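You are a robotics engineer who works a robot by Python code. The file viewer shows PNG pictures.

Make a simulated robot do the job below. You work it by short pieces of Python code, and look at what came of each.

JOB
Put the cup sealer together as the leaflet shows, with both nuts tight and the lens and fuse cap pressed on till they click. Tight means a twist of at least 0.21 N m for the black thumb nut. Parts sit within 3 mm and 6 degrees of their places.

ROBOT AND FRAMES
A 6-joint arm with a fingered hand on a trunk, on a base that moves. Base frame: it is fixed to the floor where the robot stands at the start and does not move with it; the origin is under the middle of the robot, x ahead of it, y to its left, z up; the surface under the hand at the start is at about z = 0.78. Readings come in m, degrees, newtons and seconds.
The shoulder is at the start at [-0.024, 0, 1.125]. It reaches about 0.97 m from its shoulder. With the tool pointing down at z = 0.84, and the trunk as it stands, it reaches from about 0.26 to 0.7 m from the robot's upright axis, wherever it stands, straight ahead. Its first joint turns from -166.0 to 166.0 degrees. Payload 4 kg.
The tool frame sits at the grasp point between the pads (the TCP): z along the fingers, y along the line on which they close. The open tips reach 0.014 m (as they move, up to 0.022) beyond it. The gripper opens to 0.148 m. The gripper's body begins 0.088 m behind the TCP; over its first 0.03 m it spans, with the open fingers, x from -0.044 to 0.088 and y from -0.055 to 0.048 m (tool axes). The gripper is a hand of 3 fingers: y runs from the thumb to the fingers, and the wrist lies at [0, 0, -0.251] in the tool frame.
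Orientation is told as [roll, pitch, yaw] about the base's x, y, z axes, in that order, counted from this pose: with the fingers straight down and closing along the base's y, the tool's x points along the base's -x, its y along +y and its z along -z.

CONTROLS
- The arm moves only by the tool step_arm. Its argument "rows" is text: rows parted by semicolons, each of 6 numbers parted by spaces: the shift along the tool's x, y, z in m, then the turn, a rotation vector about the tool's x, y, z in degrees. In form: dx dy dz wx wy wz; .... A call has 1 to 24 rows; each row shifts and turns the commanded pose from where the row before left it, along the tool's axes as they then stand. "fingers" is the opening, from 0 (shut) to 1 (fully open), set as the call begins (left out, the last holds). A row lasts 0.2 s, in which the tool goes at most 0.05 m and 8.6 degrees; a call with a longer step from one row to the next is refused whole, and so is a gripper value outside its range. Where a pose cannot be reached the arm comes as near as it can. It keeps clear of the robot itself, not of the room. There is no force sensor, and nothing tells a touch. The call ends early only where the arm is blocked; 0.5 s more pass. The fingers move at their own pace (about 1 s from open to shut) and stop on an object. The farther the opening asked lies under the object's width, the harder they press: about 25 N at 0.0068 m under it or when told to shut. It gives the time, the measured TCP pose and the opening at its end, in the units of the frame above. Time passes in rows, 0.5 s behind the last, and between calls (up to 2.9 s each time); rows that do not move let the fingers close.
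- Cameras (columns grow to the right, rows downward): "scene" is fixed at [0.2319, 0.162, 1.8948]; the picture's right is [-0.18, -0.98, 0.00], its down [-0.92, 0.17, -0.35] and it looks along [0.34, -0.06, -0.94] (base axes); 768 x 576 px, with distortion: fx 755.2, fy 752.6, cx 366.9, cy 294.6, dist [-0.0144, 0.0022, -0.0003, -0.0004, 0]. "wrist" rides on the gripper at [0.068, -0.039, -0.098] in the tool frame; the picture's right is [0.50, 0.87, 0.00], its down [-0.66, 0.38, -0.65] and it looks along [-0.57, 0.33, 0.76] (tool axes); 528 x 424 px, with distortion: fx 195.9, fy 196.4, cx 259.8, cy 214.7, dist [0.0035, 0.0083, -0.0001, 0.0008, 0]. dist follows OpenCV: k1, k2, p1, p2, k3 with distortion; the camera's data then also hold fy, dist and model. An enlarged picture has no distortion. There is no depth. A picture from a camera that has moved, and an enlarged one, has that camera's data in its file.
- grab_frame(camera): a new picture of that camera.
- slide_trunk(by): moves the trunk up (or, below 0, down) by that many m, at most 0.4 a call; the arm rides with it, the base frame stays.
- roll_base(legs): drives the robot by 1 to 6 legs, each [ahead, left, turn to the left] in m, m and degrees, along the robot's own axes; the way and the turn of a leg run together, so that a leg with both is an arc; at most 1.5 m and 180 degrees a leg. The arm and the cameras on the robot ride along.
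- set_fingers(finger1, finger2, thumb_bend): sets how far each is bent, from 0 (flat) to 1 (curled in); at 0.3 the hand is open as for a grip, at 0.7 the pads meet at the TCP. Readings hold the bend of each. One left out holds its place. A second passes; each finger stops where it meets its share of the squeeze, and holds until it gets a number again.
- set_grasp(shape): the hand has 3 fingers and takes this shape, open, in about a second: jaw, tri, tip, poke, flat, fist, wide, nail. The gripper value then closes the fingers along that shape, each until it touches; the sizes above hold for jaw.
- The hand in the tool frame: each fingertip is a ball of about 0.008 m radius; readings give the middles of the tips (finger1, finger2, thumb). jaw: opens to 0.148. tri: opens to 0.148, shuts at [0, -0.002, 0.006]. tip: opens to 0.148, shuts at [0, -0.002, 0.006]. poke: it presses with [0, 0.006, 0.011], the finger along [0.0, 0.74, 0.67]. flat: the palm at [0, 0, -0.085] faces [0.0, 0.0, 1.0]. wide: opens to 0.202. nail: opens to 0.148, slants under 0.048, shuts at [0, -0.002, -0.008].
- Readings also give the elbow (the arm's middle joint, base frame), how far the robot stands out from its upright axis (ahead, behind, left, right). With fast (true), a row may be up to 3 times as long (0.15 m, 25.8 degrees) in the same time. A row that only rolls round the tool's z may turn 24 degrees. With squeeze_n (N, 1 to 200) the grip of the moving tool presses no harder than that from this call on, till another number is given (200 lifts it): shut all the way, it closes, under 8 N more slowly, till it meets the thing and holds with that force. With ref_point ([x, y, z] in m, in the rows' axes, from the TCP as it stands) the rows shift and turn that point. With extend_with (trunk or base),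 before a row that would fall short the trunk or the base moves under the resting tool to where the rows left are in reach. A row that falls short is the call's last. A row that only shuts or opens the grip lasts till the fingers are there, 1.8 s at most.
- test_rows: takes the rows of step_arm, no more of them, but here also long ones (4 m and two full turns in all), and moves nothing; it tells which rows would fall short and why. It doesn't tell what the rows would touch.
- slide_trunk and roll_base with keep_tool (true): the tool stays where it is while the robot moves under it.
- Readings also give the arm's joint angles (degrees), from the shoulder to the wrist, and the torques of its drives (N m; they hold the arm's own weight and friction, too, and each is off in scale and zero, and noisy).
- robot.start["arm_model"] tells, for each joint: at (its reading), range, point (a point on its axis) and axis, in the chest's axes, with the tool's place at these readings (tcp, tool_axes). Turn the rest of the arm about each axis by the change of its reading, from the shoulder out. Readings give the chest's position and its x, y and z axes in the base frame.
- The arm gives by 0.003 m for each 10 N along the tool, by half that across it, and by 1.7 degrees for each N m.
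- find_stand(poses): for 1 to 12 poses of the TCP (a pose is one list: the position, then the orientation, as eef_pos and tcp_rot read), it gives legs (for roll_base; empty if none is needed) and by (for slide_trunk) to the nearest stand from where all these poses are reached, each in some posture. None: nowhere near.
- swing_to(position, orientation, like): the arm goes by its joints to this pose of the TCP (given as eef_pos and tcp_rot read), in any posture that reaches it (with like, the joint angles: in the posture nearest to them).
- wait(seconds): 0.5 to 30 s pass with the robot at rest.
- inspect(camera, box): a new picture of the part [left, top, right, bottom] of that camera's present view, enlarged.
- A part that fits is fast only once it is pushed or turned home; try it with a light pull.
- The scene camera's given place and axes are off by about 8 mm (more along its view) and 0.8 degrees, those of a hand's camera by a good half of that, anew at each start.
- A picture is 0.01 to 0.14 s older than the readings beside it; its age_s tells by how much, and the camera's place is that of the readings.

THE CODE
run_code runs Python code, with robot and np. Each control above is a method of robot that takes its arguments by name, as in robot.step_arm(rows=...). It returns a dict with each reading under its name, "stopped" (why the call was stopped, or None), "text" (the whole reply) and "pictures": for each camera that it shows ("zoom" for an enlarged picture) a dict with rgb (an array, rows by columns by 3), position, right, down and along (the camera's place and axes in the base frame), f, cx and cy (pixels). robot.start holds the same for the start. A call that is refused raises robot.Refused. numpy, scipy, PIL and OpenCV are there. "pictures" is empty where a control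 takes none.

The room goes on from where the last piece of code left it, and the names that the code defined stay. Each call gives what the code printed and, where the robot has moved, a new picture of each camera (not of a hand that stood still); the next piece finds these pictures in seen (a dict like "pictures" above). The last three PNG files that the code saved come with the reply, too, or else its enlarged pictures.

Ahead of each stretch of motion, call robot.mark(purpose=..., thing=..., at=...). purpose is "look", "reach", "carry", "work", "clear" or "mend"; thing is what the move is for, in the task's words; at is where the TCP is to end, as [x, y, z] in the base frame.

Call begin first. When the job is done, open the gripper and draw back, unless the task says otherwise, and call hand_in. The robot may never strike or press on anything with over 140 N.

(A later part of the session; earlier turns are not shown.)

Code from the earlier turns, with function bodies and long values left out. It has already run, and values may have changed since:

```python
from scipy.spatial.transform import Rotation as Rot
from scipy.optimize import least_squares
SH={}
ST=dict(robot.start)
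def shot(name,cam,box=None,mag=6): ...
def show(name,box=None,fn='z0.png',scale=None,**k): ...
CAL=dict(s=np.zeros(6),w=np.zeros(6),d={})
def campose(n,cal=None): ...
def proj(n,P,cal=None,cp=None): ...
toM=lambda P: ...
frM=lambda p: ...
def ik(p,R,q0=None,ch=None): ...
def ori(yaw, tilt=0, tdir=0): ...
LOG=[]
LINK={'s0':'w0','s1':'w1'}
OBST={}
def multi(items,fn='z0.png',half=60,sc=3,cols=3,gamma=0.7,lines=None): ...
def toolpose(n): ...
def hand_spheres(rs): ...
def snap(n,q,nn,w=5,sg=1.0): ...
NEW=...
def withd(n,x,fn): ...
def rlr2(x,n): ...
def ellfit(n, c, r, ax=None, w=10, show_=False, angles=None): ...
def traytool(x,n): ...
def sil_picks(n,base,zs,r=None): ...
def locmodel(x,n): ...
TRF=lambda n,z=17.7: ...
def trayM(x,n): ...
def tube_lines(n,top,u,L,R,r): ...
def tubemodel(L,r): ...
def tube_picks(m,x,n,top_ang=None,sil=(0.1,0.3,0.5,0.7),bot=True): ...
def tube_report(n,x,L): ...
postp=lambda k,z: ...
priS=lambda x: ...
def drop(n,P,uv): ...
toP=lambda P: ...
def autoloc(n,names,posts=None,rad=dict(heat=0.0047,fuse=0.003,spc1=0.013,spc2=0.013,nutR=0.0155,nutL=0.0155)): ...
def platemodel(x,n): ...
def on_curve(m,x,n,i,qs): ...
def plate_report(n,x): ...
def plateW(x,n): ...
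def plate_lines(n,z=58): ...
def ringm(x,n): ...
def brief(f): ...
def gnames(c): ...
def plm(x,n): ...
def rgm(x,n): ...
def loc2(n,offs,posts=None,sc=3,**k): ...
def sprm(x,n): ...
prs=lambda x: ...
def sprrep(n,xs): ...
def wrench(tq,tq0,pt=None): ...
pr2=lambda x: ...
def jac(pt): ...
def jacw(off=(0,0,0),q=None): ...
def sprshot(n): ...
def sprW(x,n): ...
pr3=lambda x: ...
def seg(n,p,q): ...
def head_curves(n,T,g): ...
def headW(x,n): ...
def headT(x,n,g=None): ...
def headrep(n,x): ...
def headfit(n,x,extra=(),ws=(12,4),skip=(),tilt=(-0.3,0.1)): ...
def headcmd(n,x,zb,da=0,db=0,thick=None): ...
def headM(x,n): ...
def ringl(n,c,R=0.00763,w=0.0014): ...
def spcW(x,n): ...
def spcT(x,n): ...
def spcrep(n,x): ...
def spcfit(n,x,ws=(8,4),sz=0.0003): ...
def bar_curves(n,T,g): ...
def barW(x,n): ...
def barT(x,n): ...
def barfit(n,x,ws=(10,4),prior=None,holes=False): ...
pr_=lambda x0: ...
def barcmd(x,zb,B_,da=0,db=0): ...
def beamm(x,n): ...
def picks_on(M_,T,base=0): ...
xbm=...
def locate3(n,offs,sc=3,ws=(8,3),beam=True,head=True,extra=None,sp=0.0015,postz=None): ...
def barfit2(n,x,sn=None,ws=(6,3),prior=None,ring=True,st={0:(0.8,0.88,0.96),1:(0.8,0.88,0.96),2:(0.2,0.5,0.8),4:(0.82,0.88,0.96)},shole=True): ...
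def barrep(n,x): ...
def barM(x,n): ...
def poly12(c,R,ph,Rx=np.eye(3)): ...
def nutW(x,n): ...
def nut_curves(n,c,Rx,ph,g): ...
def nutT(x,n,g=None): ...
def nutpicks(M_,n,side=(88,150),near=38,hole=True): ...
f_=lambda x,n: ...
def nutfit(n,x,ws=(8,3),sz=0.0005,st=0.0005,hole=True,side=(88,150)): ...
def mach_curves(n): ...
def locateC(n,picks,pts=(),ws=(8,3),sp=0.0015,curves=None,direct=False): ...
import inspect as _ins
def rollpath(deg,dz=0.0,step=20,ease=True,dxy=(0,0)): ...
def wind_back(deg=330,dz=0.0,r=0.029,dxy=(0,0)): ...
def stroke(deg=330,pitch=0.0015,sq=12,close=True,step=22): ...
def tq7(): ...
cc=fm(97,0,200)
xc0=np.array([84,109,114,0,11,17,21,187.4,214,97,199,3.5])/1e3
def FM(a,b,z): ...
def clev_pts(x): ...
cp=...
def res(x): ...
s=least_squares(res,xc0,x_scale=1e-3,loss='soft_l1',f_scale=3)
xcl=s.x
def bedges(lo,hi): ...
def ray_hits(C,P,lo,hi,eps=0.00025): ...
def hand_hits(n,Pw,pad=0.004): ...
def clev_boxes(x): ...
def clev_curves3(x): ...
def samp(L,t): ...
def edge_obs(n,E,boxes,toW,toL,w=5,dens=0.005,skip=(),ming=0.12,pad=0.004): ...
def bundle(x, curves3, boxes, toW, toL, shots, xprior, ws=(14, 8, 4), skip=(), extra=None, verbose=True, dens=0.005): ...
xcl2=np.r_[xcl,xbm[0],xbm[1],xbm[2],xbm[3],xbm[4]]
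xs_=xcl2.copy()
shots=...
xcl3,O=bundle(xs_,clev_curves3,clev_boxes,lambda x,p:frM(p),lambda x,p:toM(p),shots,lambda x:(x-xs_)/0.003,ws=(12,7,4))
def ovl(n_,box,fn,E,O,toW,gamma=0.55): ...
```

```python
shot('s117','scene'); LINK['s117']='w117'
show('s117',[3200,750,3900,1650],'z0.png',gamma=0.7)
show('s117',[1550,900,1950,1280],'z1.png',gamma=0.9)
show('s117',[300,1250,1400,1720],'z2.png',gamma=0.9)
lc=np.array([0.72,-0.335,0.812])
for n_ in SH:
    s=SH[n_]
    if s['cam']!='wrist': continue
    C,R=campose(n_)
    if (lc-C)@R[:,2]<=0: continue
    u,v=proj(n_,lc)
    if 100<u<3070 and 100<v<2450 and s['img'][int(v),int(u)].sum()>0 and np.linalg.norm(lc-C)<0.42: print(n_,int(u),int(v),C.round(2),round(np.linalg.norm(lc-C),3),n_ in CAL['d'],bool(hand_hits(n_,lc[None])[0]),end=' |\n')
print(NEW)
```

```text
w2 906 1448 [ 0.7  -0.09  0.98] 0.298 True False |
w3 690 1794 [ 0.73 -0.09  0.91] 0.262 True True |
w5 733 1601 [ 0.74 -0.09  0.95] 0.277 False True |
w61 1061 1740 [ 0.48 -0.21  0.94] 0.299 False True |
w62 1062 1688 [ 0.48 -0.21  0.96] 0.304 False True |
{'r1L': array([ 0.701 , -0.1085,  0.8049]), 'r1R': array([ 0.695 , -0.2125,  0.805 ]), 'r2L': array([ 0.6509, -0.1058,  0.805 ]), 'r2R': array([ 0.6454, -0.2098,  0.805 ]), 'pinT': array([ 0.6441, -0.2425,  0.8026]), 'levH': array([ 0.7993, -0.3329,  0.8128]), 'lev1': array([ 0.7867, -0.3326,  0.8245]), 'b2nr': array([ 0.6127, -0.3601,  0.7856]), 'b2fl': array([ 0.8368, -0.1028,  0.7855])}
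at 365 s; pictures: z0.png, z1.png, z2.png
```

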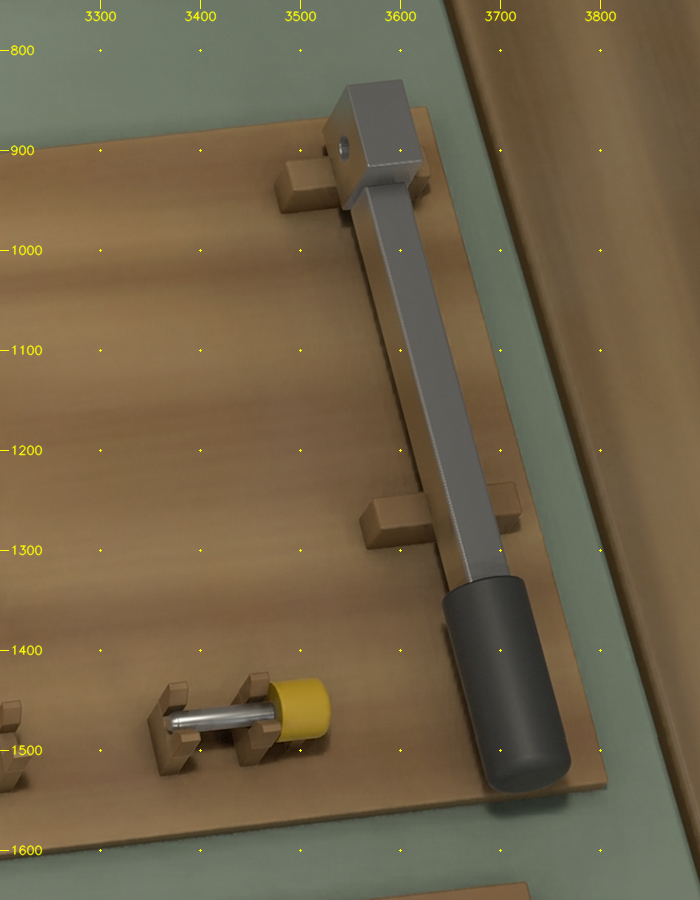

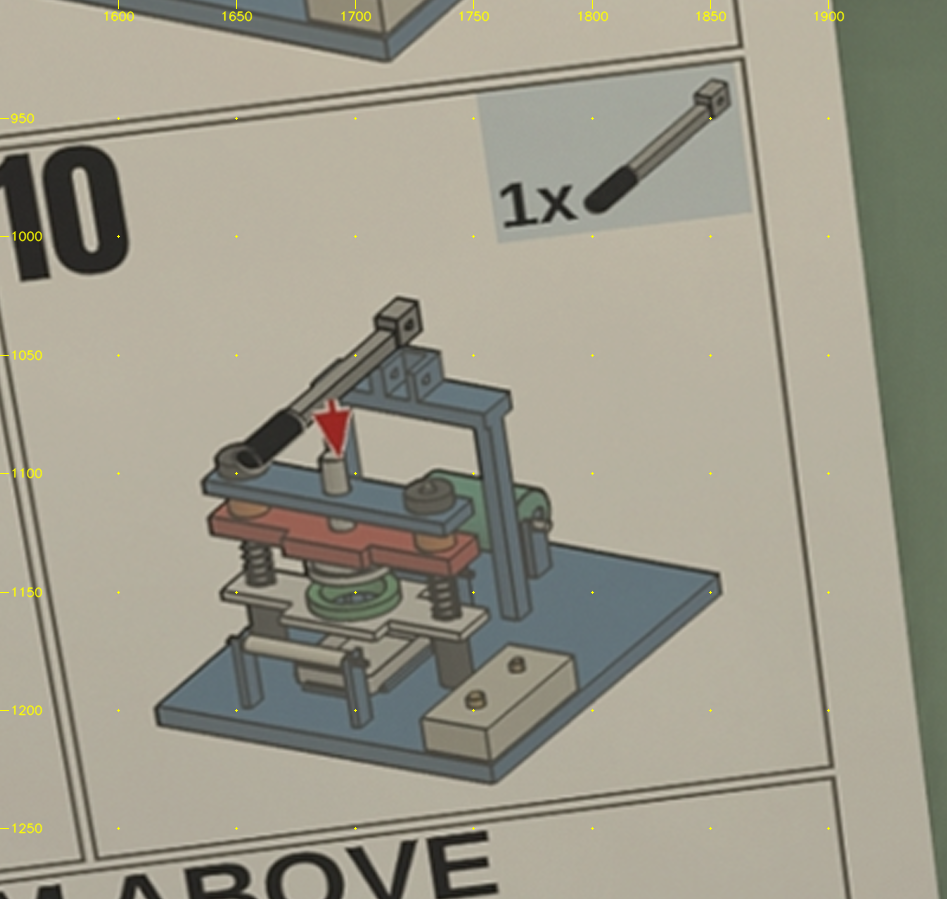

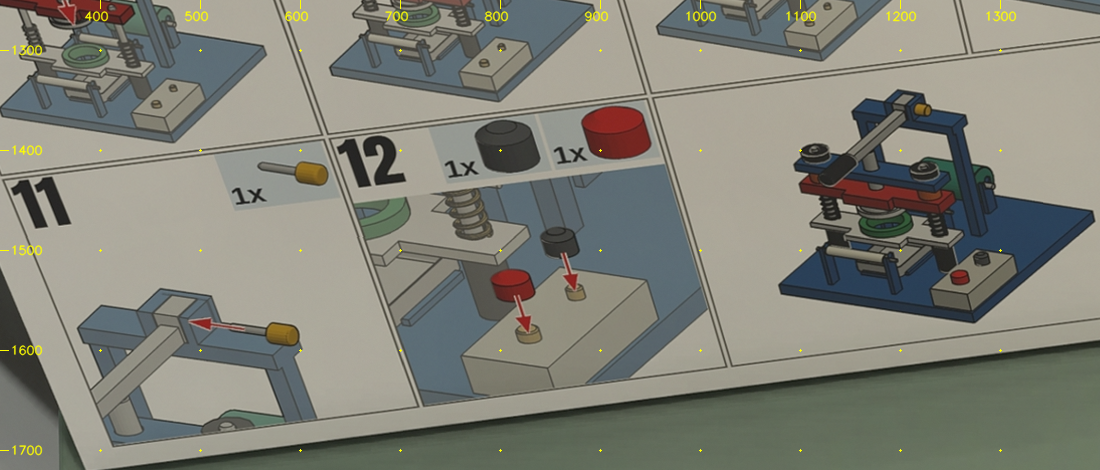

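```python
print([k for k in SH if SH[k]['cam']=='scene'][:12])
for i,n_ in enumerate(['w2','w62','w113']):
    uv=proj(n_,np.array([[0.83,-0.335,0.83],[0.6,-0.335,0.79],[0.83,-0.30,0.79],[0.6,-0.22,0.79],[0.6,-0.36,0.83]])); lo=np.maximum(uv.min(0)-40,0).astype(int); hi=np.minimum(uv.max(0)+40,[3167,2543]).astype(int)
    show(n_,[lo[0],lo[1],hi[0],hi[1]],'z%d.png'%i,gamma=0.6)
```

```text
['s0', 's0b', 's1', 's2', 's4', 's5', 's7', 's8', 's12', 's13', 's14', 's15']
at 365 s; pictures: z0.png, z1.png, z2.png
```

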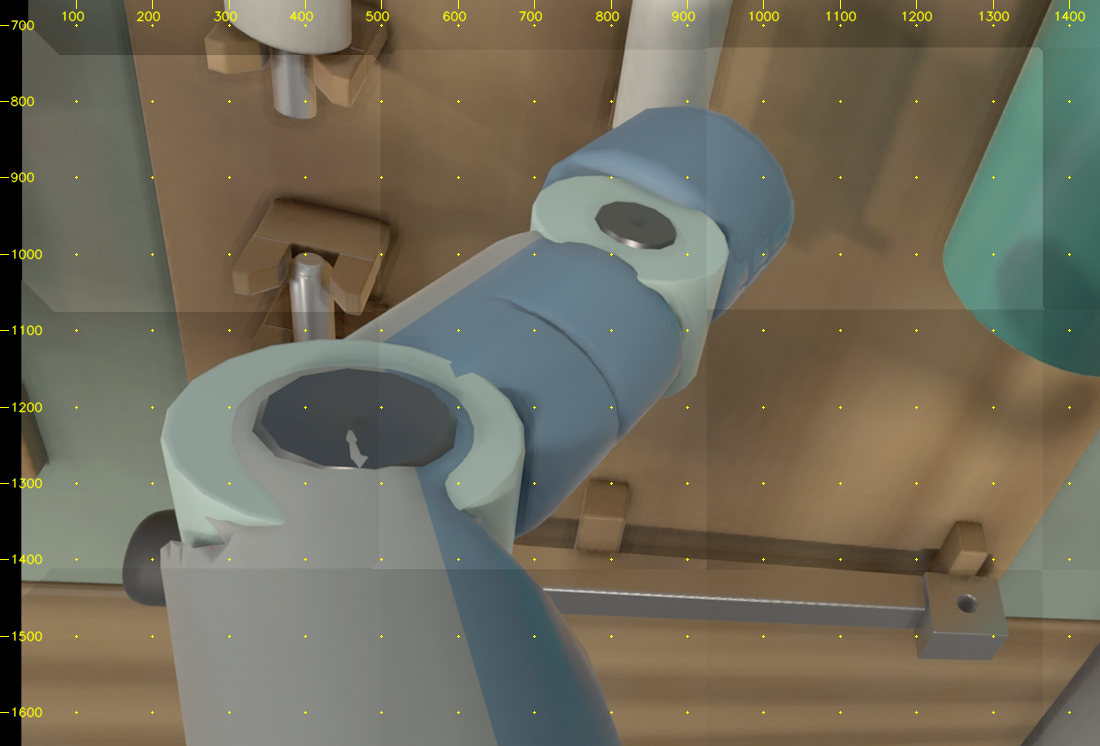

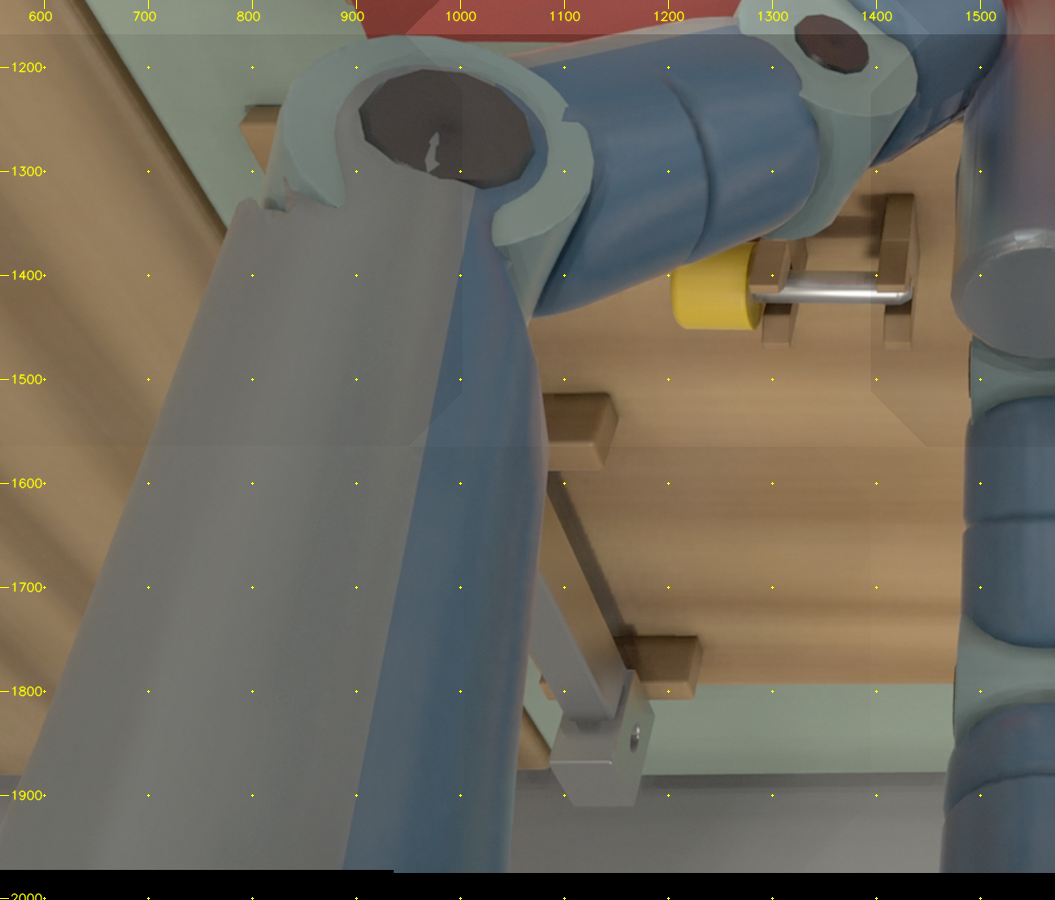

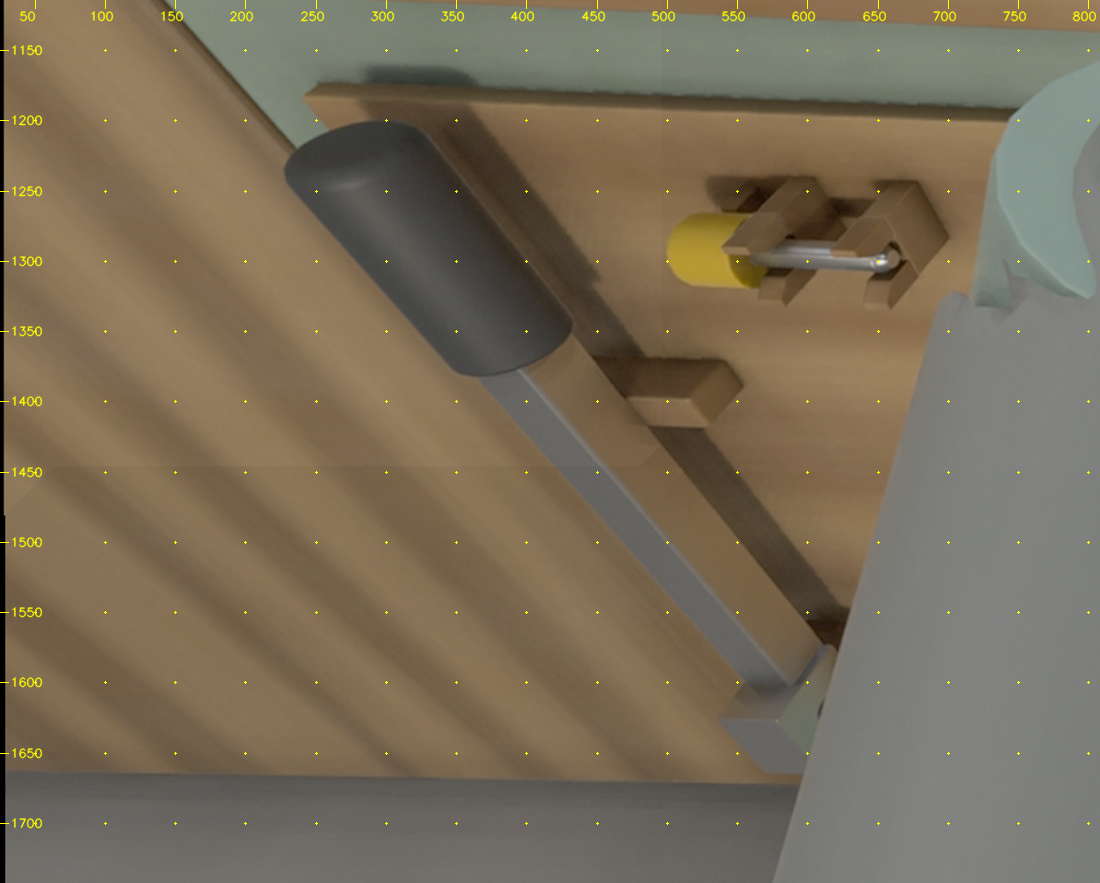

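```python
def levR(x): return Rot.from_euler('ZYX',[x[3]/0.1,x[4]/0.1,x[5]/0.01]).as_matrix()
def levW(x,p): return x[:3]+np.asarray(p)@levR(x).T
def levL(x,P): return (np.asarray(P)-x[:3])@levR(x)
def lev_boxes(x):
    hx0,hx1,hy,hz0,hz1,sx,sy,sz0,sz1=x[6:15]
    return [([-hx0,-hy,-hz0],[hx1,hy,hz1]),([-sx,-sy,-sz0],[-hx0,sy,sz1]),([-sx-0.058,-0.009,-0.009],[-sx,0.009,0.009])]
def lev_curves3(x):
    B=lev_boxes(x); E=[np.array(e) for e in bedges(*B[0])]+[np.array(e) for e in bedges(*B[1])[:4]]
    t=np.linspace(0,2*np.pi,33)
    for y in (-x[8],x[8]): E.append(np.c_[0.0035*np.cos(t),np.full(33,y),0.0035*np.sin(t)])
    return E
xl0=np.array([0.7989,-0.341,0.8128,np.radians(-3.2)*0.1,0,0,0.012,0.012,0.008,0.012,0.012,0.14,0.006,0.008,0.008])
lp=[('s117',(-1,1,1),(3566,916)),('s117',(-1,-1,1),(3622,911)),('s117',(1,1,1),(3548,835)),('s117',(1,-1,1),(3602,830)),('s117',(-1,1,-1),(3542,959)),('s117',(1,1,-1),(3523,880)),
    ('w62',(-1,1,1),(1146,1868)),('w62',(-1,-1,1),(1088,1868)),('w62',(1,1,1),(1168,1910)),('w62',(1,-1,1),(1110,1910)),('w62',(-1,1,-1),(1167,1779)),('w62',(1,1,-1),(1187,1822)),
    ('w113',(-1,1,1),(580,1627)),('w113',(-1,-1,1),(537,1626)),('w113',(-1,1,-1),(615,1572)),('w113',(1,-1,1),(570,1663))]
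def hc(x,s): return np.array([x[7] if s[0]>0 else -x[6],x[8]*s[1],x[10] if s[2]>0 else -x[9]])
def res(x):
    r=[np.ravel(proj(n_,levW(x,hc(x,s))))-q for n_,s,q in lp]
    r+=[np.ravel(proj('s117',levW(x,[0,x[8],0])))-(3543,897),np.ravel(proj('w62',levW(x,[0,x[8],0])))-(1167,1845)]
    r+=[np.ravel(proj('s117',levW(x,[-x[11],x[12],x[14]])))-(3670,1330),np.ravel(proj('s117',levW(x,[-x[11],-x[12],x[14]])))-(3710,1326),np.ravel(proj('w113',levW(x,[-x[11],x[12],x[14]])))-(392,1376),np.ravel(proj('w113',levW(x,[-x[11],-x[12],x[14]])))-(364,1378),np.ravel(proj('w113',levW(x,[-x[11],x[12],-x[13]])))-(430,1350)]
    return np.r_[np.concatenate(r),(x-xl0)/np.r_[[0.01]*5,0.0002,[0.002]*5,0.02,[0.002]*3]]
s=least_squares(res,xl0,x_scale=1e-3,loss='soft_l1',f_scale=3); xl=s.x; print((xl*1e3).round(1)); print(s.fun[:-15].reshape(-1,2).round(0).tolist())
xl1=xl.copy()
xl,O=bundle(xl1,lev_curves3,lev_boxes,levW,levL,{'s117':(1,1),'w113':(0.0008,0.1),'w62':(0.001,0.15),'w61':(0.001,0.15),'w95':(0.0006,0.1),'w114':(0.0008,0.1)},lambda x:np.r_[(x-xl1)[:5]/0.003,x[5]/0.00005,(x-xl1)[6:]/0.002],ws=(8,5,3))
ovl('s117',[3400,780,3850,1600],'z0.png',lev_curves3(xl),O,lambda p:levW(xl,p),gamma=0.7)
ovl('w113',[200,1150,750,1720],'z1.png',lev_curves3(xl),O,lambda p:levW(xl,p),gamma=0.6)
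ovl('w62',[1000,1550,1300,1950],'z2.png',lev_curves3(xl),O,lambda p:levW(xl,p),gamma=0.6)
```

```text
[ 799.7 -340.7  811.5   -5.3   -1.6   -0.1   13.3   11.9    7.7   11.6   12.2  134.6    5.1    8.5    5. ]
[[1.0, 1.0], [-0.0, -0.0], [-2.0, 2.0], [-1.0, 0.0], [-0.0, 1.0], [-1.0, 0.0], [-2.0, 0.0], [-4.0, 1.0], [-3.0, 1.0], [-2.0, 1.0], [-0.0, 0.0], [-1.0, 1.0], [2.0, -1.0], [2.0, -1.0], [6.0, 1.0], [3.0, 0.0], [0.0, -0.0], [-0.0, -0.0], [1.0, -0.0], [-2.0, -1.0], [4.0, 2.0], [-2.0, -1.0], [-2.0, -2.0]]
x [ 799.05 -340.71  812.14   -5.11   -0.34    0.     13.04   12.86    7.81   11.69   11.89  134.58    5.89   11.16    1.9 ] 
sd [0.48 0.38 0.82 0.3  0.48 0.04 0.28 0.29 0.09 0.27 0.27 2.   0.08 0.38 0.34]
s117 70 [ 0. -0. -0.] [-0.  0. -0.]
w113 21 [ 0.35 -0.64 -0.42] [ 0.06 -0.05  0.04]
w62 28 [ 0.07 -0.19  0.52] [-0.03 -0.02  0.  ]
w61 21 [-0.15  0.34 -0.16] [0.03 0.05 0.07]
w95 9 [-0.14 -0.31  0.83] [ 0.1  -0.04  0.12]
w114 48 [ 0.42 -0.25  0.13] [-0.05 -0.03  0.07]
at 365 s; pictures: z0.png, z1.png, z2.png
```

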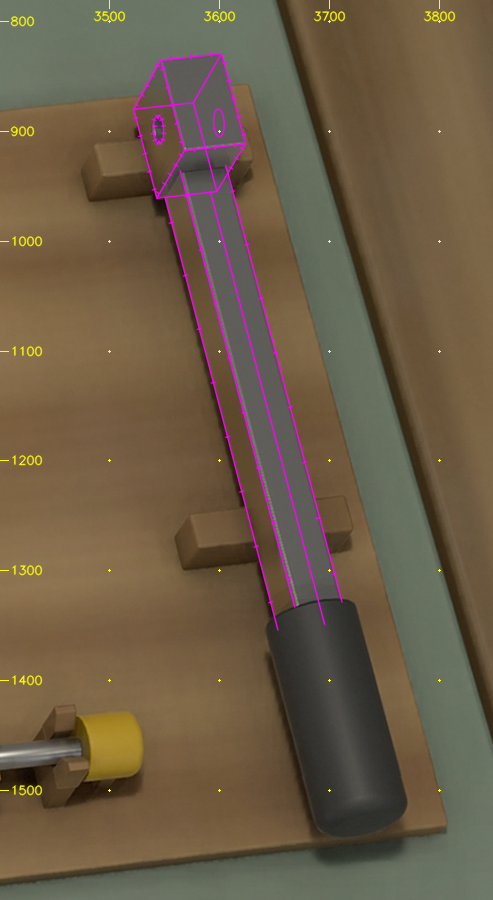

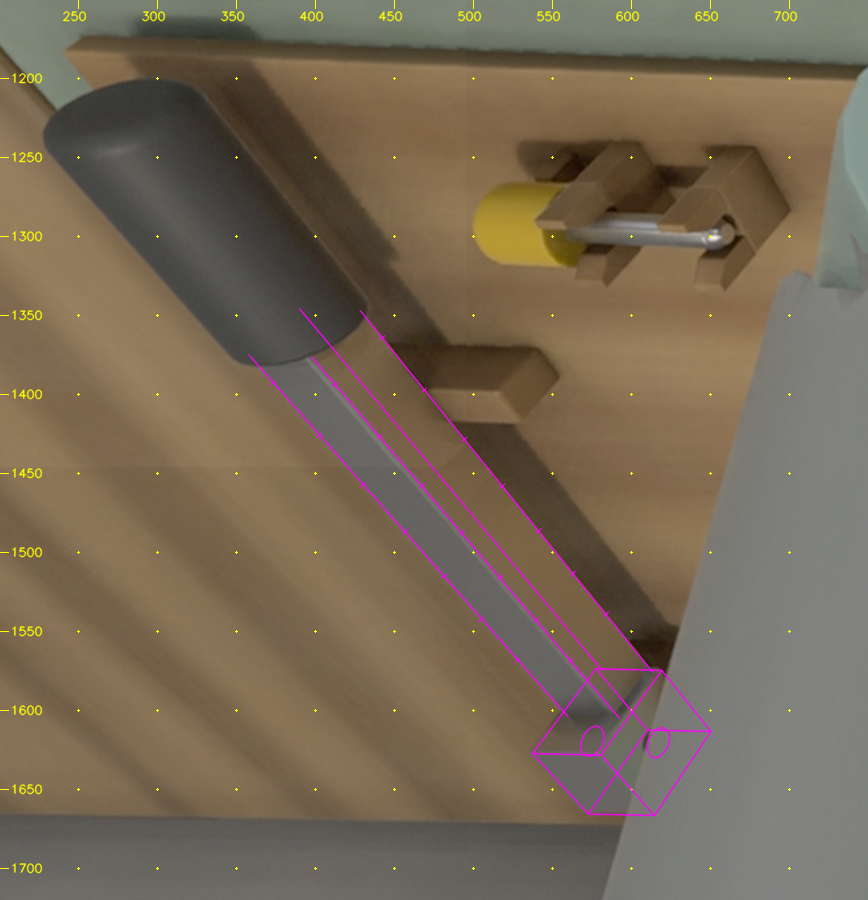

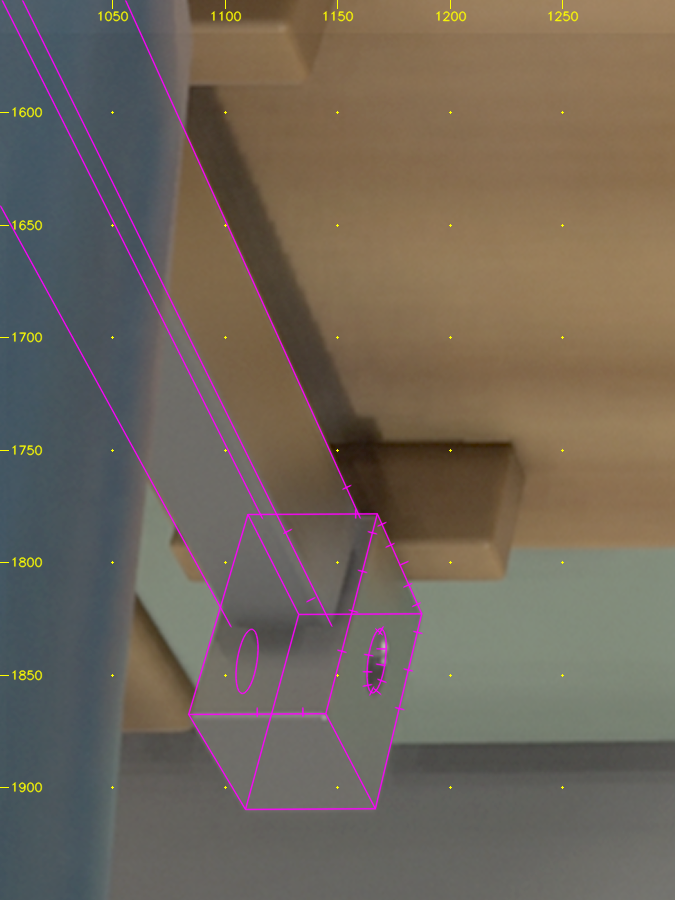

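```python
last=None
for i,L in enumerate(LOG):
    t=L.get('fingertips'); 
    if t is None: continue
    key=np.round(np.array(t)*1e3,0)
    if last is None or np.abs(key-last).max()>2.5:
        print(i,L['time_s'],np.round(L['eef_pos'],3).tolist() if 'eef_pos' in L else '',round(L['tcp_rot'][2]),L['bend'],(np.array(t)*1e3).round(1).tolist())
        last=key
print(ST['text'])
```

```text
367, 0.849] -153 [0.49, 0.49, 0.68] [[41.2, 24.1, 6.5], [-41.2, 24.3, 6.1], [-0.3, -8.9, 4.3]]
23 65.8 [0.444, 0.366, 0.811] -153 [0.49, 0.49, 0.76] [[41.2, 24.1, 6.5], [-41.2, 24.3, 6.1], [0.0, 0.7, 0.2]]
24 67.1 [0.445, 0.365, 0.814] -153 [0.51, 0.51, 0.78] [[35.3, 19.0, 12.5], [-35.0, 19.1, 11.7], [-0.1, 2.2, -0.7]]
26 73.6 [0.466, 0.1, 0.831] -86 [0.52, 0.51, 0.77] [[34.3, 18.5, 11.5], [-35.3, 19.5, 12.6], [-0.5, 4.5, -4.2]]
27 74.9 [0.466, 0.1, 0.828] -86 [0.48, 0.48, 0.78] [[41.8, 24.0, 6.6], [-42.8, 24.6, 5.7], [0.1, 6.7, -9.8]]
28 76.1 [0.466, 0.1, 0.828] -86 [0.52, 0.48, 0.79] [[36.0, 20.6, 5.8], [-42.1, 25.4, 6.3], [0.1, 6.9, -7.6]]
29 77.4 [0.466, 0.101, 0.828] -86 [0.54, 0.48, 0.78] [[31.9, 19.1, 6.2], [-42.1, 25.4, 6.3], [0.8, 6.2, -6.7]]
30 78.3 [0.466, 0.1, 0.828] -86 [0.48, 0.48, 0.78] [[42.8, 25.2, 6.3], [-42.1, 25.4, 6.3], [0.0, 6.2, -9.8]]
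32 83.0 [0.564, 0.421, 0.838] -60 [0.59, 0.58, 0.59] [[24.9, 14.8, 6.2], [-24.3, 15.0, 6.9], [0.4, -28.5, 6.0]]
33 84.7 [0.564, 0.421, 0.838] -60 [0.66, 0.66, 0.65] [[13.9, 8.1, 6.6], [-13.1, 8.2, 6.0], [0.1, -15.7, 6.9]]
37 94.0 [0.479, 0.17, 1.0] -36 [0.59, 0.59, 0.59] [[24.6, 14.4, 6.5], [-25.6, 14.7, 6.5], [-0.8, -29.2, 5.1]]
40 99.5 [0.567, 0.486, 0.837] -50 [0.66, 0.65, 0.66] [[14.3, 7.9, 5.7], [-15.1, 8.1, 6.3], [-0.2, -14.9, 6.7]]
44 110.1 [0.488, 0.03, 1.002] -26 [0.59, 0.59, 0.59] [[24.8, 14.6, 5.8], [-24.3, 14.2, 5.9], [-0.2, -29.0, 6.5]]
45 113.2 [0.361, -0.203, 0.807] -33 [0.32, 0.32, 0.32] [[67.5, 39.2, 5.6], [-68.1, 39.3, 5.6], [-0.1, -78.7, 5.9]]
46 116.1 [0.361, -0.203, 0.807] -33 [0.7, 0.36, 0.6] [[13.2, 1.2, 0.5], [-60.8, 36.2, 5.9], [-0.2, -19.5, 2.7]]
47 117.4 [0.361, -0.203, 0.807] -33 [0.54, 0.32, 0.52] [[33.8, 19.3, 3.0], [-68.2, 38.7, 5.5], [-0.9, -40.2, 5.0]]
48 117.8 [0.361, -0.203, 0.807] -33 [0.52, 0.32, 0.52] [[35.8, 20.4, 5.8], [-68.2, 38.7, 5.5], [-0.3, -41.9, 6.0]]
49 119.1 [0.361, -0.203, 0.807] -33 [0.6, 0.36, 0.61] [[23.5, 13.7, 6.7], [-60.0, 37.2, 7.9], [-0.1, -25.5, 6.9]]
50 120.5 [0.362, -0.204, 0.847] -33 [0.6, 0.36, 0.62] [[21.4, 14.3, 6.6], [-61.5, 37.0, 8.1], [-0.3, -24.6, 6.1]]
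53 128.9 [0.464, 0.093, 0.872] -26 [0.6, 0.31, 0.59] [[22.4, 14.3, 7.2], [-70.0, 39.8, 3.1], [0.0, -30.1, 5.6]]
54 130.4 [0.464, 0.093, 0.878] -25 [0.61, 0.33, 0.59] [[22.3, 11.9, 6.4], [-65.3, 37.3, 4.7], [0.0, -30.1, 5.6]]
55 131.4 [0.465, 0.092, 0.877] -25 [0.44, 0.28, 0.43] [[46.6, 29.1, 8.3], [-72.5, 41.8, 5.8], [-0.3, -56.1, 5.1]]
57 135.1 [0.477, 0.17, 0.966] -26 [0.67, 0.63, 0.64] [[11.5, 6.4, 4.9], [-17.8, 10.1, 4.4], [-0.2, -16.6, 4.5]]
58 136.8 [0.476, 0.17, 0.953] -26 [0.65, 0.65, 0.65] [[15.0, 9.5, 5.2], [-15.1, 9.5, 5.8], [-0.5, -17.9, 6.4]]
59 139.6 [0.442, 0.494, 0.842] -35 [0.49, 0.49, 0.48] [[40.5, 24.0, 6.0], [-40.4, 24.5, 5.5], [0.3, -48.5, 5.7]]
61 142.5 [0.442, 0.494, 0.809] -35 [0.55, 0.55, 0.55] [[30.8, 17.2, 5.7], [-31.2, 18.6, 7.0], [-0.1, -34.6, 5.4]]
62 146.4 [0.483, 0.098, 0.884] -25 [0.56, 0.55, 0.55] [[30.1, 17.4, 5.2], [-31.1, 16.4, 5.6], [-0.1, -34.6, 5.4]]
64 149.7 [0.483, 0.099, 0.917] -25 [0.51, 0.51, 0.51] [[37.5, 23.2, 5.8], [-37.4, 21.7, 5.7], [0.2, -42.6, 6.1]]
65 152.5 [0.562, 0.355, 0.867] -25 [0.61, 0.61, 0.62] [[20.4, 11.7, 6.1], [-20.6, 11.7, 6.0], [0.1, -24.2, 6.1]]
67 155.0 [0.561, 0.356, 0.831] -25 [0.66, 0.67, 0.67] [[14.9, 7.6, 4.5], [-12.9, 6.8, 6.1], [0.4, -12.8, 5.2]]
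75 169.1 [0.476, 0.168, 1.004] -25 [0.61, 0.61, 0.61] [[21.4, 12.0, 5.3], [-21.3, 11.7, 6.0], [-0.6, -24.3, 6.2]]
78 173.7 [0.559, 0.289, 0.83] -25 [0.66, 0.67, 0.65] [[13.4, 6.5, 5.1], [-11.1, 7.1, 5.6], [0.8, -15.0, 5.1]]
83 184.4 [0.487, 0.031, 1.005] -25 [0.62, 0.61, 0.61] [[21.8, 12.6, 6.4], [-21.1, 12.1, 5.8], [0.2, -24.0, 5.8]]
86 190.3 [0.562, -0.213, 0.858] -33 [0.68, 0.69, 0.66] [[10.6, 5.5, 4.8], [-10.8, 6.2, 4.5], [0.5, -13.9, 4.4]]
92 202.3 [0.483, 0.098, 1.014] -25 [0.6, 0.6, 0.59] [[24.0, 13.4, 6.2], [-23.1, 13.2, 6.0], [0.2, -26.7, 5.5]]
95 207.6 [0.522, 0.324, 0.811] -5 [0.65, 0.65, 0.64] [[15.6, 8.9, 5.7], [-17.0, 8.7, 6.2], [0.1, -18.3, 6.4]]
99 215.3 [0.476, 0.168, 1.005] -26 [0.6, 0.6, 0.59] [[24.0, 13.0, 5.9], [-23.9, 14.4, 5.4], [0.2, -27.5, 6.0]]
101 219.3 [0.525, 0.369, 0.811] -5 [0.65, 0.65, 0.63] [[15.5, 8.1, 6.1], [-16.4, 8.3, 4.8], [0.1, -18.6, 4.6]]
105 228.3 [0.485, 0.029, 1.005] -25 [0.59, 0.59, 0.59] [[23.1, 14.1, 6.3], [-24.4, 14.5, 6.2], [0.5, -26.8, 4.6]]
106 231.0 [0.474, -0.209, 0.811] -33 [0.5, 0.5, 0.49] [[39.8, 23.0, 6.2], [-39.9, 22.9, 6.4], [0.5, -46.2, 4.9]]
107 232.3 [0.474, -0.21, 0.811] -33 [0.55, 0.56, 0.54] [[31.5, 16.9, 5.8], [-27.0, 15.3, 10.4], [0.0, -35.8, 5.6]]
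115 246.8 [0.476, 0.098, 1.013] -25 [0.51, 0.51, 0.51] [[37.9, 22.0, 6.6], [-38.8, 22.2, 6.5], [-0.1, -42.7, 5.9]]
116 250.1 [0.434, 0.275, 0.805] 42 [0.58, 0.58, 0.57] [[27.0, 14.7, 6.3], [-27.0, 15.5, 6.5], [0.2, -30.7, 5.9]]
118 252.3 [0.434, 0.276, 0.805] 42 [0.63, 0.63, 0.62] [[18.6, 10.2, 5.7], [-18.3, 10.1, 6.1], [0.7, -22.6, 5.3]]
125 268.2 [0.477, 0.17, 0.976] 98 [0.59, 0.59, 0.58] [[24.8, 14.1, 5.4], [-25.0, 13.4, 5.1], [-0.1, -28.5, 5.2]]
126 272.7 [0.476, 0.17, 0.973] 128 [0.64, 0.63, 0.62] [[18.4, 9.5, 4.6], [-17.6, 9.6, 4.7], [-0.3, -21.4, 5.2]]
127 277.2 [0.477, 0.168, 0.977] 98 [0.59, 0.59, 0.59] [[25.8, 14.6, 5.6], [-25.2, 13.5, 5.3], [-0.1, -29.6, 5.8]]
128 281.4 [0.478, 0.169, 0.974] 128 [0.64, 0.63, 0.63] [[17.1, 9.0, 6.2], [-19.1, 10.0, 6.3], [0.7, -20.1, 6.3]]
129 285.9 [0.479, 0.169, 0.974] 102 [0.58, 0.58, 0.59] [[24.7, 15.2, 6.2], [-26.0, 14.9, 6.7], [0.6, -29.0, 5.8]]
130 289.8 [0.478, 0.17, 0.972] -168 [0.64, 0.63, 0.64] [[16.5, 10.0, 4.9], [-19.4, 9.5, 6.0], [-1.0, -19.8, 6.1]]
132 295.7 [0.477, 0.169, 0.974] 98 [0.58, 0.59, 0.59] [[24.9, 15.0, 6.1], [-24.4, 15.1, 6.1], [0.7, -29.0, 5.8]]
133 298.1 [0.477, 0.169, 0.974] 18 [0.64, 0.63, 0.63] [[16.7, 10.0, 4.4], [-17.6, 9.9, 6.4], [0.4, -19.6, 6.4]]
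137 301.8 [0.476, 0.17, 0.972] -86 [0.64, 0.64, 0.63] [[19.6, 8.0, 5.6], [-15.8, 12.0, 5.7], [0.2, -20.4, 5.0]]
141 306.8 [0.478, 0.169, 1.001] -144 [0.58, 0.57, 0.58] [[26.8, 15.5, 5.8], [-26.9, 16.2, 5.8], [0.1, -30.9, 6.0]]
144 312.7 [0.443, 0.431, 0.805] -46 [0.63, 0.64, 0.63] [[18.0, 9.9, 5.4], [-17.5, 9.4, 6.2], [-0.7, -19.4, 6.3]]
149 325.4 [0.488, 0.031, 0.975] 108 [0.63, 0.64, 0.63] [[18.1, 10.3, 5.1], [-16.9, 11.6, 5.2], [-0.1, -20.2, 5.1]]
150 329.8 [0.488, 0.031, 0.976] 80 [0.59, 0.59, 0.58] [[24.6, 14.0, 5.9], [-24.5, 14.5, 6.2], [-0.1, -29.3, 6.7]]
151 334.7 [0.489, 0.03, 0.974] 108 [0.63, 0.64, 0.63] [[19.2, 10.7, 5.4], [-16.7, 9.7, 6.0], [-0.3, -20.8, 6.0]]
152 339.3 [0.49, 0.029, 0.976] 82 [0.59, 0.59, 0.58] [[24.3, 14.1, 6.1], [-25.3, 15.1, 6.4], [0.5, -30.0, 5.9]]
153 344.1 [0.489, 0.03, 0.975] 108 [0.63, 0.64, 0.62] [[18.4, 9.9, 4.9], [-16.2, 10.1, 4.3], [0.4, -19.9, 5.5]]
154 348.5 [0.489, 0.03, 0.975] 78 [0.59, 0.59, 0.58] [[25.2, 13.7, 4.2], [-24.2, 14.6, 6.6], [0.0, -29.2, 6.0]]
155 353.4 [0.489, 0.031, 0.973] 108 [0.63, 0.63, 0.63] [[19.6, 9.9, 5.0], [-18.0, 10.2, 5.2], [-0.1, -20.6, 5.5]]
156 358.3 [0.488, 0.031, 0.974] 80 [0.59, 0.59, 0.58] [[24.8, 14.8, 6.3], [-24.7, 13.5, 6.0], [0.0, -28.7, 6.0]]
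157 361.6 [0.488, 0.031, 0.972] -30 [0.64, 0.64, 0.62] [[17.1, 10.9, 4.8], [-16.5, 9.8, 4.6], [0.2, -19.9, 5.2]]
161 365.2 [0.488, 0.029, 0.972] -130 [0.64, 0.65, 0.62] [[19.8, 8.2, 4.7], [-15.3, 11.7, 4.9], [0.2, -19.9, 5.2]]
time_s: 365.2
eef_pos: [0.488, 0.0287, 0.9723]
tcp_rot: [0.1, 0.0, -129.6]
finger_gap: 0.0282
shape: jaw
bend: [0.64, 0.65, 0.62]
fingertips: [[0.0198, 0.0082, 0.0047], [-0.0153, 0.0117, 0.0049], [0.0002, -0.0199, 0.0052]]
joint angles: [-4.0, 14.5, 0.0, 116.9, -1.0, 40.9, 44.3]
joint torques: [-2.2, -14.94, -0.18, -5.83, 1.26, -0.37, 0.23]
elbow: [0.2331, 0.0095, 1.457]
joints allow a turn about the tool's z of: [120.0, -210.0]
trunk travel left (down, up): [-0.275, 0.042]
robot x, y, heading: [0.0833, 0.0014, -0.2]
stands out: [0.468, 0.278, 0.333, 0.26]
chest position: [0.0283, -0.0004, 1.1301]
chest axes: [[0.9912, 0.0009, -0.1322], [-0.0009, 1.0, 0.0007], [0.1322, -0.0005, 0.9912]]
at 365 s; pictures: none, as the robot has not moved
```

```python
for i,L in enumerate(LOG[:24]):
    t=L.get('fingertips')
    print(i,L['time_s'],np.round(L['eef_pos'],3).tolist(),np.round(L['tcp_rot']).tolist(),L['bend'],(np.array(t)*1e3).round(1).tolist(),L['robot x, y, heading'],L['stands out'])
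for i in range(106,116):
    L=LOG[i]; print(i,L['time_s'],np.round(L['eef_pos'],3).tolist(),np.round(L['tcp_rot']).tolist(),L['bend'],(np.array(L['fingertips'])*1e3).round(1).tolist())
print(OBST['table'])
gp=levW(xl,[-0.07,0,-0.005]); print(gp)
for dx in (0,0.04,0.06,0.08):
    q,e=ik(gp+[0,0,0.006]-[dx,0,0],ori(-3),np.array([-25,60,50,0,60,-80.])); print(dx,q.round(0),e)
print(robot.find_stand(poses=[[*map(float,gp+[0,0,0.006]),0,0,-3],[*map(float,gp+[0,0,0.08]),0,0,-3]]).get('text'))
```

```text
0 1.4 [0.392, -0.229, 1.028] [-0.0, 0.0, 0.0] [0.3, 0.3, 0.3] [[71.5, 41.2, 5.4], [-71.0, 40.5, 6.6], [0.5, -81.8, 6.6]] [0.083, 0.0014, -0.1] [0.393, 0.277, 0.335, 0.32]
1 4.9 [0.767, -0.164, 0.905] [20.0, 0.0, -93.0] [0.39, 0.39, 0.4] [[57.1, 33.0, 5.0], [-56.6, 33.2, 6.4], [-0.5, -65.7, 6.2]] [0.0834, 0.0014, -0.1] [0.733, 0.278, 0.335, 0.26]
2 6.5 [0.796, -0.165, 0.832] [20.0, -0.0, -93.0] [0.39, 0.39, 0.4] [[57.1, 33.0, 5.0], [-56.6, 33.2, 6.4], [-0.5, -65.7, 6.2]] [0.0834, 0.0014, -0.1] [0.762, 0.278, 0.335, 0.26]
3 9.8 [0.797, -0.165, 0.833] [20.0, 0.0, -93.0] [0.6, 0.59, 0.46] [[21.4, 13.5, 7.1], [-23.5, 13.8, 6.3], [0.3, -51.5, 5.6]] [0.0834, 0.0014, -0.1] [0.747, 0.278, 0.335, 0.26]
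4 13.5 [0.67, 0.114, 0.899] [-4.0, 0.0, -85.0] [0.7, 0.69, 0.7] [[5.7, 3.2, 6.9], [-7.5, 4.2, 8.1], [0.3, -9.1, 7.1]] [0.0834, 0.0014, -0.1] [0.656, 0.278, 0.335, 0.26]
5 16.9 [0.799, -0.166, 0.822] [15.0, 0.0, -94.0] [0.42, 0.42, 0.43] [[51.7, 29.4, 6.7], [-51.4, 30.6, 6.1], [0.0, -59.5, 6.1]] [0.0834, 0.0014, -0.1] [0.765, 0.278, 0.335, 0.26]
6 19.8 [0.799, -0.166, 0.822] [15.0, 0.0, -94.0] [0.61, 0.61, 0.47] [[21.2, 13.2, 7.1], [-20.2, 13.0, 6.9], [-0.4, -50.2, 5.9]] [0.0834, 0.0014, -0.1] [0.751, 0.278, 0.335, 0.26]
7 21.9 [0.799, -0.166, 0.863] [15.0, 0.0, -94.0] [0.71, 0.7, 0.45] [[5.1, 5.4, 3.6], [-5.1, 5.4, 5.2], [-0.3, -54.2, 6.2]] [0.0834, 0.0014, -0.1] [0.746, 0.278, 0.334, 0.26]
8 25.9 [0.661, 0.111, 0.879] [-3.0, 3.0, -89.0] [0.71, 0.71, 0.45] [[4.5, 4.2, 5.1], [-6.2, 4.0, 4.5], [-0.8, -55.5, 4.8]] [0.0834, 0.0014, -0.1] [0.643, 0.278, 0.335, 0.26]
9 28.7 [0.659, 0.109, 0.838] [-3.0, 2.0, -89.0] [0.71, 0.71, 0.45] [[4.8, 3.0, 4.1], [-5.9, 2.8, 4.2], [0.3, -56.3, 4.8]] [0.0834, 0.0014, -0.1] [0.643, 0.278, 0.335, 0.26]
10 34.0 [0.684, -0.158, 0.859] [6.0, -9.0, -34.0] [0.4, 0.4, 0.4] [[53.9, 32.4, 5.5], [-54.5, 30.7, 5.9], [0.5, -62.9, 6.0]] [0.0834, 0.0014, -0.1] [0.679, 0.278, 0.334, 0.26]
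11 35.4 [0.693, -0.16, 0.809] [6.0, -9.0, -34.0] [0.57, 0.57, 0.55] [[27.6, 16.1, 4.7], [-27.8, 16.1, 5.7], [1.1, -35.6, 6.9]] [0.0834, 0.0014, -0.1] [0.674, 0.278, 0.335, 0.26]
12 36.7 [0.692, -0.16, 0.809] [6.0, -9.0, -34.0] [0.63, 0.63, 0.63] [[17.4, 10.1, 6.0], [-16.0, 9.1, 8.1], [0.2, -21.4, 5.7]] [0.0834, 0.0014, -0.1] [0.662, 0.278, 0.335, 0.26]
13 38.3 [0.693, -0.16, 0.838] [6.0, -9.0, -34.0] [0.63, 0.65, 0.63] [[18.0, 11.2, 5.4], [-14.9, 7.6, 8.7], [0.2, -21.4, 5.7]] [0.0834, 0.0014, -0.1] [0.66, 0.278, 0.335, 0.26]
14 43.2 [0.534, 0.106, 0.88] [10.0, -17.0, -27.0] [0.63, 0.65, 0.63] [[18.0, 11.2, 5.4], [-13.9, 7.3, 8.3], [0.2, -21.4, 5.7]] [0.0834, 0.0014, -0.1] [0.495, 0.278, 0.335, 0.26]
15 44.8 [0.538, 0.104, 0.857] [10.0, -17.0, -27.0] [0.63, 0.65, 0.63] [[17.3, 10.3, 5.4], [-13.9, 7.3, 8.3], [-0.3, -20.1, 5.9]] [0.0834, 0.0014, -0.1] [0.499, 0.278, 0.335, 0.26]
16 50.0 [0.642, -0.157, 0.81] [5.0, -8.0, -33.0] [0.57, 0.58, 0.57] [[27.4, 16.1, 5.8], [-26.7, 15.9, 5.9], [-0.9, -31.0, 6.3]] [0.0834, 0.0014, -0.1] [0.623, 0.278, 0.335, 0.26]
17 51.3 [0.642, -0.157, 0.81] [5.0, -8.0, -34.0] [0.63, 0.63, 0.62] [[17.4, 10.7, 6.6], [-16.7, 9.5, 8.0], [-0.1, -20.9, 5.2]] [0.0834, 0.0014, -0.1] [0.613, 0.278, 0.335, 0.26]
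18 55.6 [0.408, 0.092, 0.88] [-0.0, -0.0, -25.0] [0.63, 0.64, 0.62] [[18.1, 11.0, 7.4], [-14.5, 9.2, 8.7], [-0.3, -20.6, 5.2]] [0.0834, 0.0014, -0.1] [0.383, 0.278, 0.335, 0.26]
19 57.5 [0.408, 0.093, 0.866] [4.0, 2.0, -25.0] [0.63, 0.64, 0.62] [[18.1, 11.0, 7.4], [-14.5, 9.2, 8.7], [-0.3, -20.6, 5.2]] [0.0834, 0.0014, -0.1] [0.383, 0.278, 0.335, 0.26]
20 59.2 [0.408, 0.095, 0.894] [4.0, 2.0, -25.0] [0.58, 0.57, 0.57] [[26.7, 16.2, 6.1], [-27.4, 16.2, 5.5], [-0.2, -31.0, 4.3]] [0.0834, 0.0014, -0.1] [0.396, 0.278, 0.335, 0.26]
21 63.2 [0.443, 0.367, 0.849] [-11.0, 0.0, -153.0] [0.49, 0.49, 0.48] [[41.2, 24.1, 6.5], [-41.2, 24.3, 6.1], [-0.4, -46.7, 5.7]] [0.0834, 0.0014, -0.1] [0.444, 0.278, 0.44, 0.26]
22 64.4 [0.443, 0.367, 0.849] [-11.0, 0.0, -153.0] [0.49, 0.49, 0.68] [[41.2, 24.1, 6.5], [-41.2, 24.3, 6.1], [-0.3, -8.9, 4.3]] [0.0834, 0.0014, -0.1] [0.444, 0.278, 0.44, 0.26]
23 65.8 [0.444, 0.366, 0.811] [-11.0, 0.0, -153.0] [0.49, 0.49, 0.76] [[41.2, 24.1, 6.5], [-41.2, 24.3, 6.1], [0.0, 0.7, 0.2]] [0.0834, 0.0014, -0.1] [0.444, 0.278, 0.439, 0.26]
106 231.0 [0.474, -0.209, 0.811] [-0.0, -0.0, -33.0] [0.5, 0.5, 0.49] [[39.8, 23.0, 6.2], [-39.9, 22.9, 6.4], [0.5, -46.2, 4.9]]
107 232.3 [0.474, -0.21, 0.811] [-0.0, -0.0, -33.0] [0.55, 0.56, 0.54] [[31.5, 16.9, 5.8], [-27.0, 15.3, 10.4], [0.0, -35.8, 5.6]]
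108 233.4 [0.474, -0.208, 0.837] [-0.0, -0.0, -33.0] [0.55, 0.57, 0.56] [[31.3, 18.6, 6.0], [-25.9, 16.4, 10.2], [0.5, -37.8, 6.9]]
109 234.4 [0.474, -0.208, 0.837] [-0.0, -0.0, -33.0] [0.55, 0.57, 0.56] [[31.3, 18.6, 6.0], [-25.9, 16.4, 10.2], [0.5, -37.8, 6.9]]
110 238.3 [0.475, 0.098, 1.009] [-3.0, -3.0, -24.0] [0.55, 0.57, 0.56] [[31.3, 18.6, 6.0], [-25.9, 16.4, 10.2], [0.5, -37.8, 6.9]]
111 240.1 [0.477, 0.099, 0.985] [-3.0, -3.0, -24.0] [0.55, 0.57, 0.56] [[31.3, 18.6, 6.0], [-25.9, 16.4, 10.2], [0.5, -37.8, 6.9]]
112 241.9 [0.476, 0.098, 0.969] [-3.0, -3.0, -24.0] [0.55, 0.57, 0.56] [[31.3, 18.6, 6.0], [-25.9, 16.4, 10.2], [0.5, -37.8, 6.9]]
113 243.4 [0.475, 0.098, 0.967] [-3.0, -3.0, -24.0] [0.55, 0.56, 0.56] [[31.3, 18.6, 6.0], [-25.8, 16.1, 11.0], [0.5, -37.8, 6.9]]
114 244.4 [0.476, 0.098, 0.96] [-3.0, -3.0, -24.0] [0.55, 0.56, 0.56] [[31.3, 18.6, 6.0], [-25.8, 16.1, 11.0], [0.5, -37.8, 6.9]]
115 246.8 [0.476, 0.098, 1.013] [0.0, 0.0, -25.0] [0.51, 0.51, 0.51] [[37.9, 22.0, 6.6], [-38.8, 22.2, 6.5], [-0.1, -42.7, 5.9]]
('W', array([[ 0.3   , -0.9   ,  0.7   ],
       [ 1.    ,  0.7   ,  0.7854]]))
[ 0.7292 -0.3371  0.8069]
0 [  27.   82.   12.    3.   74. -114.] 12.33030079462552
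0.04 [  28.   75.   27.    4.   71. -116.] 5.197125828533766e-07
0.06 [  29.   69.   41.    4.   63. -117.] 2.2794729276292384e-07
0.08 [  30.   64.   51.    4.   58. -119.] 1.765144819413329e-07
legs: [[0.225, 0.0, 0.0]]
by: -0.2
at 365 s; pictures: scene, wrist
```

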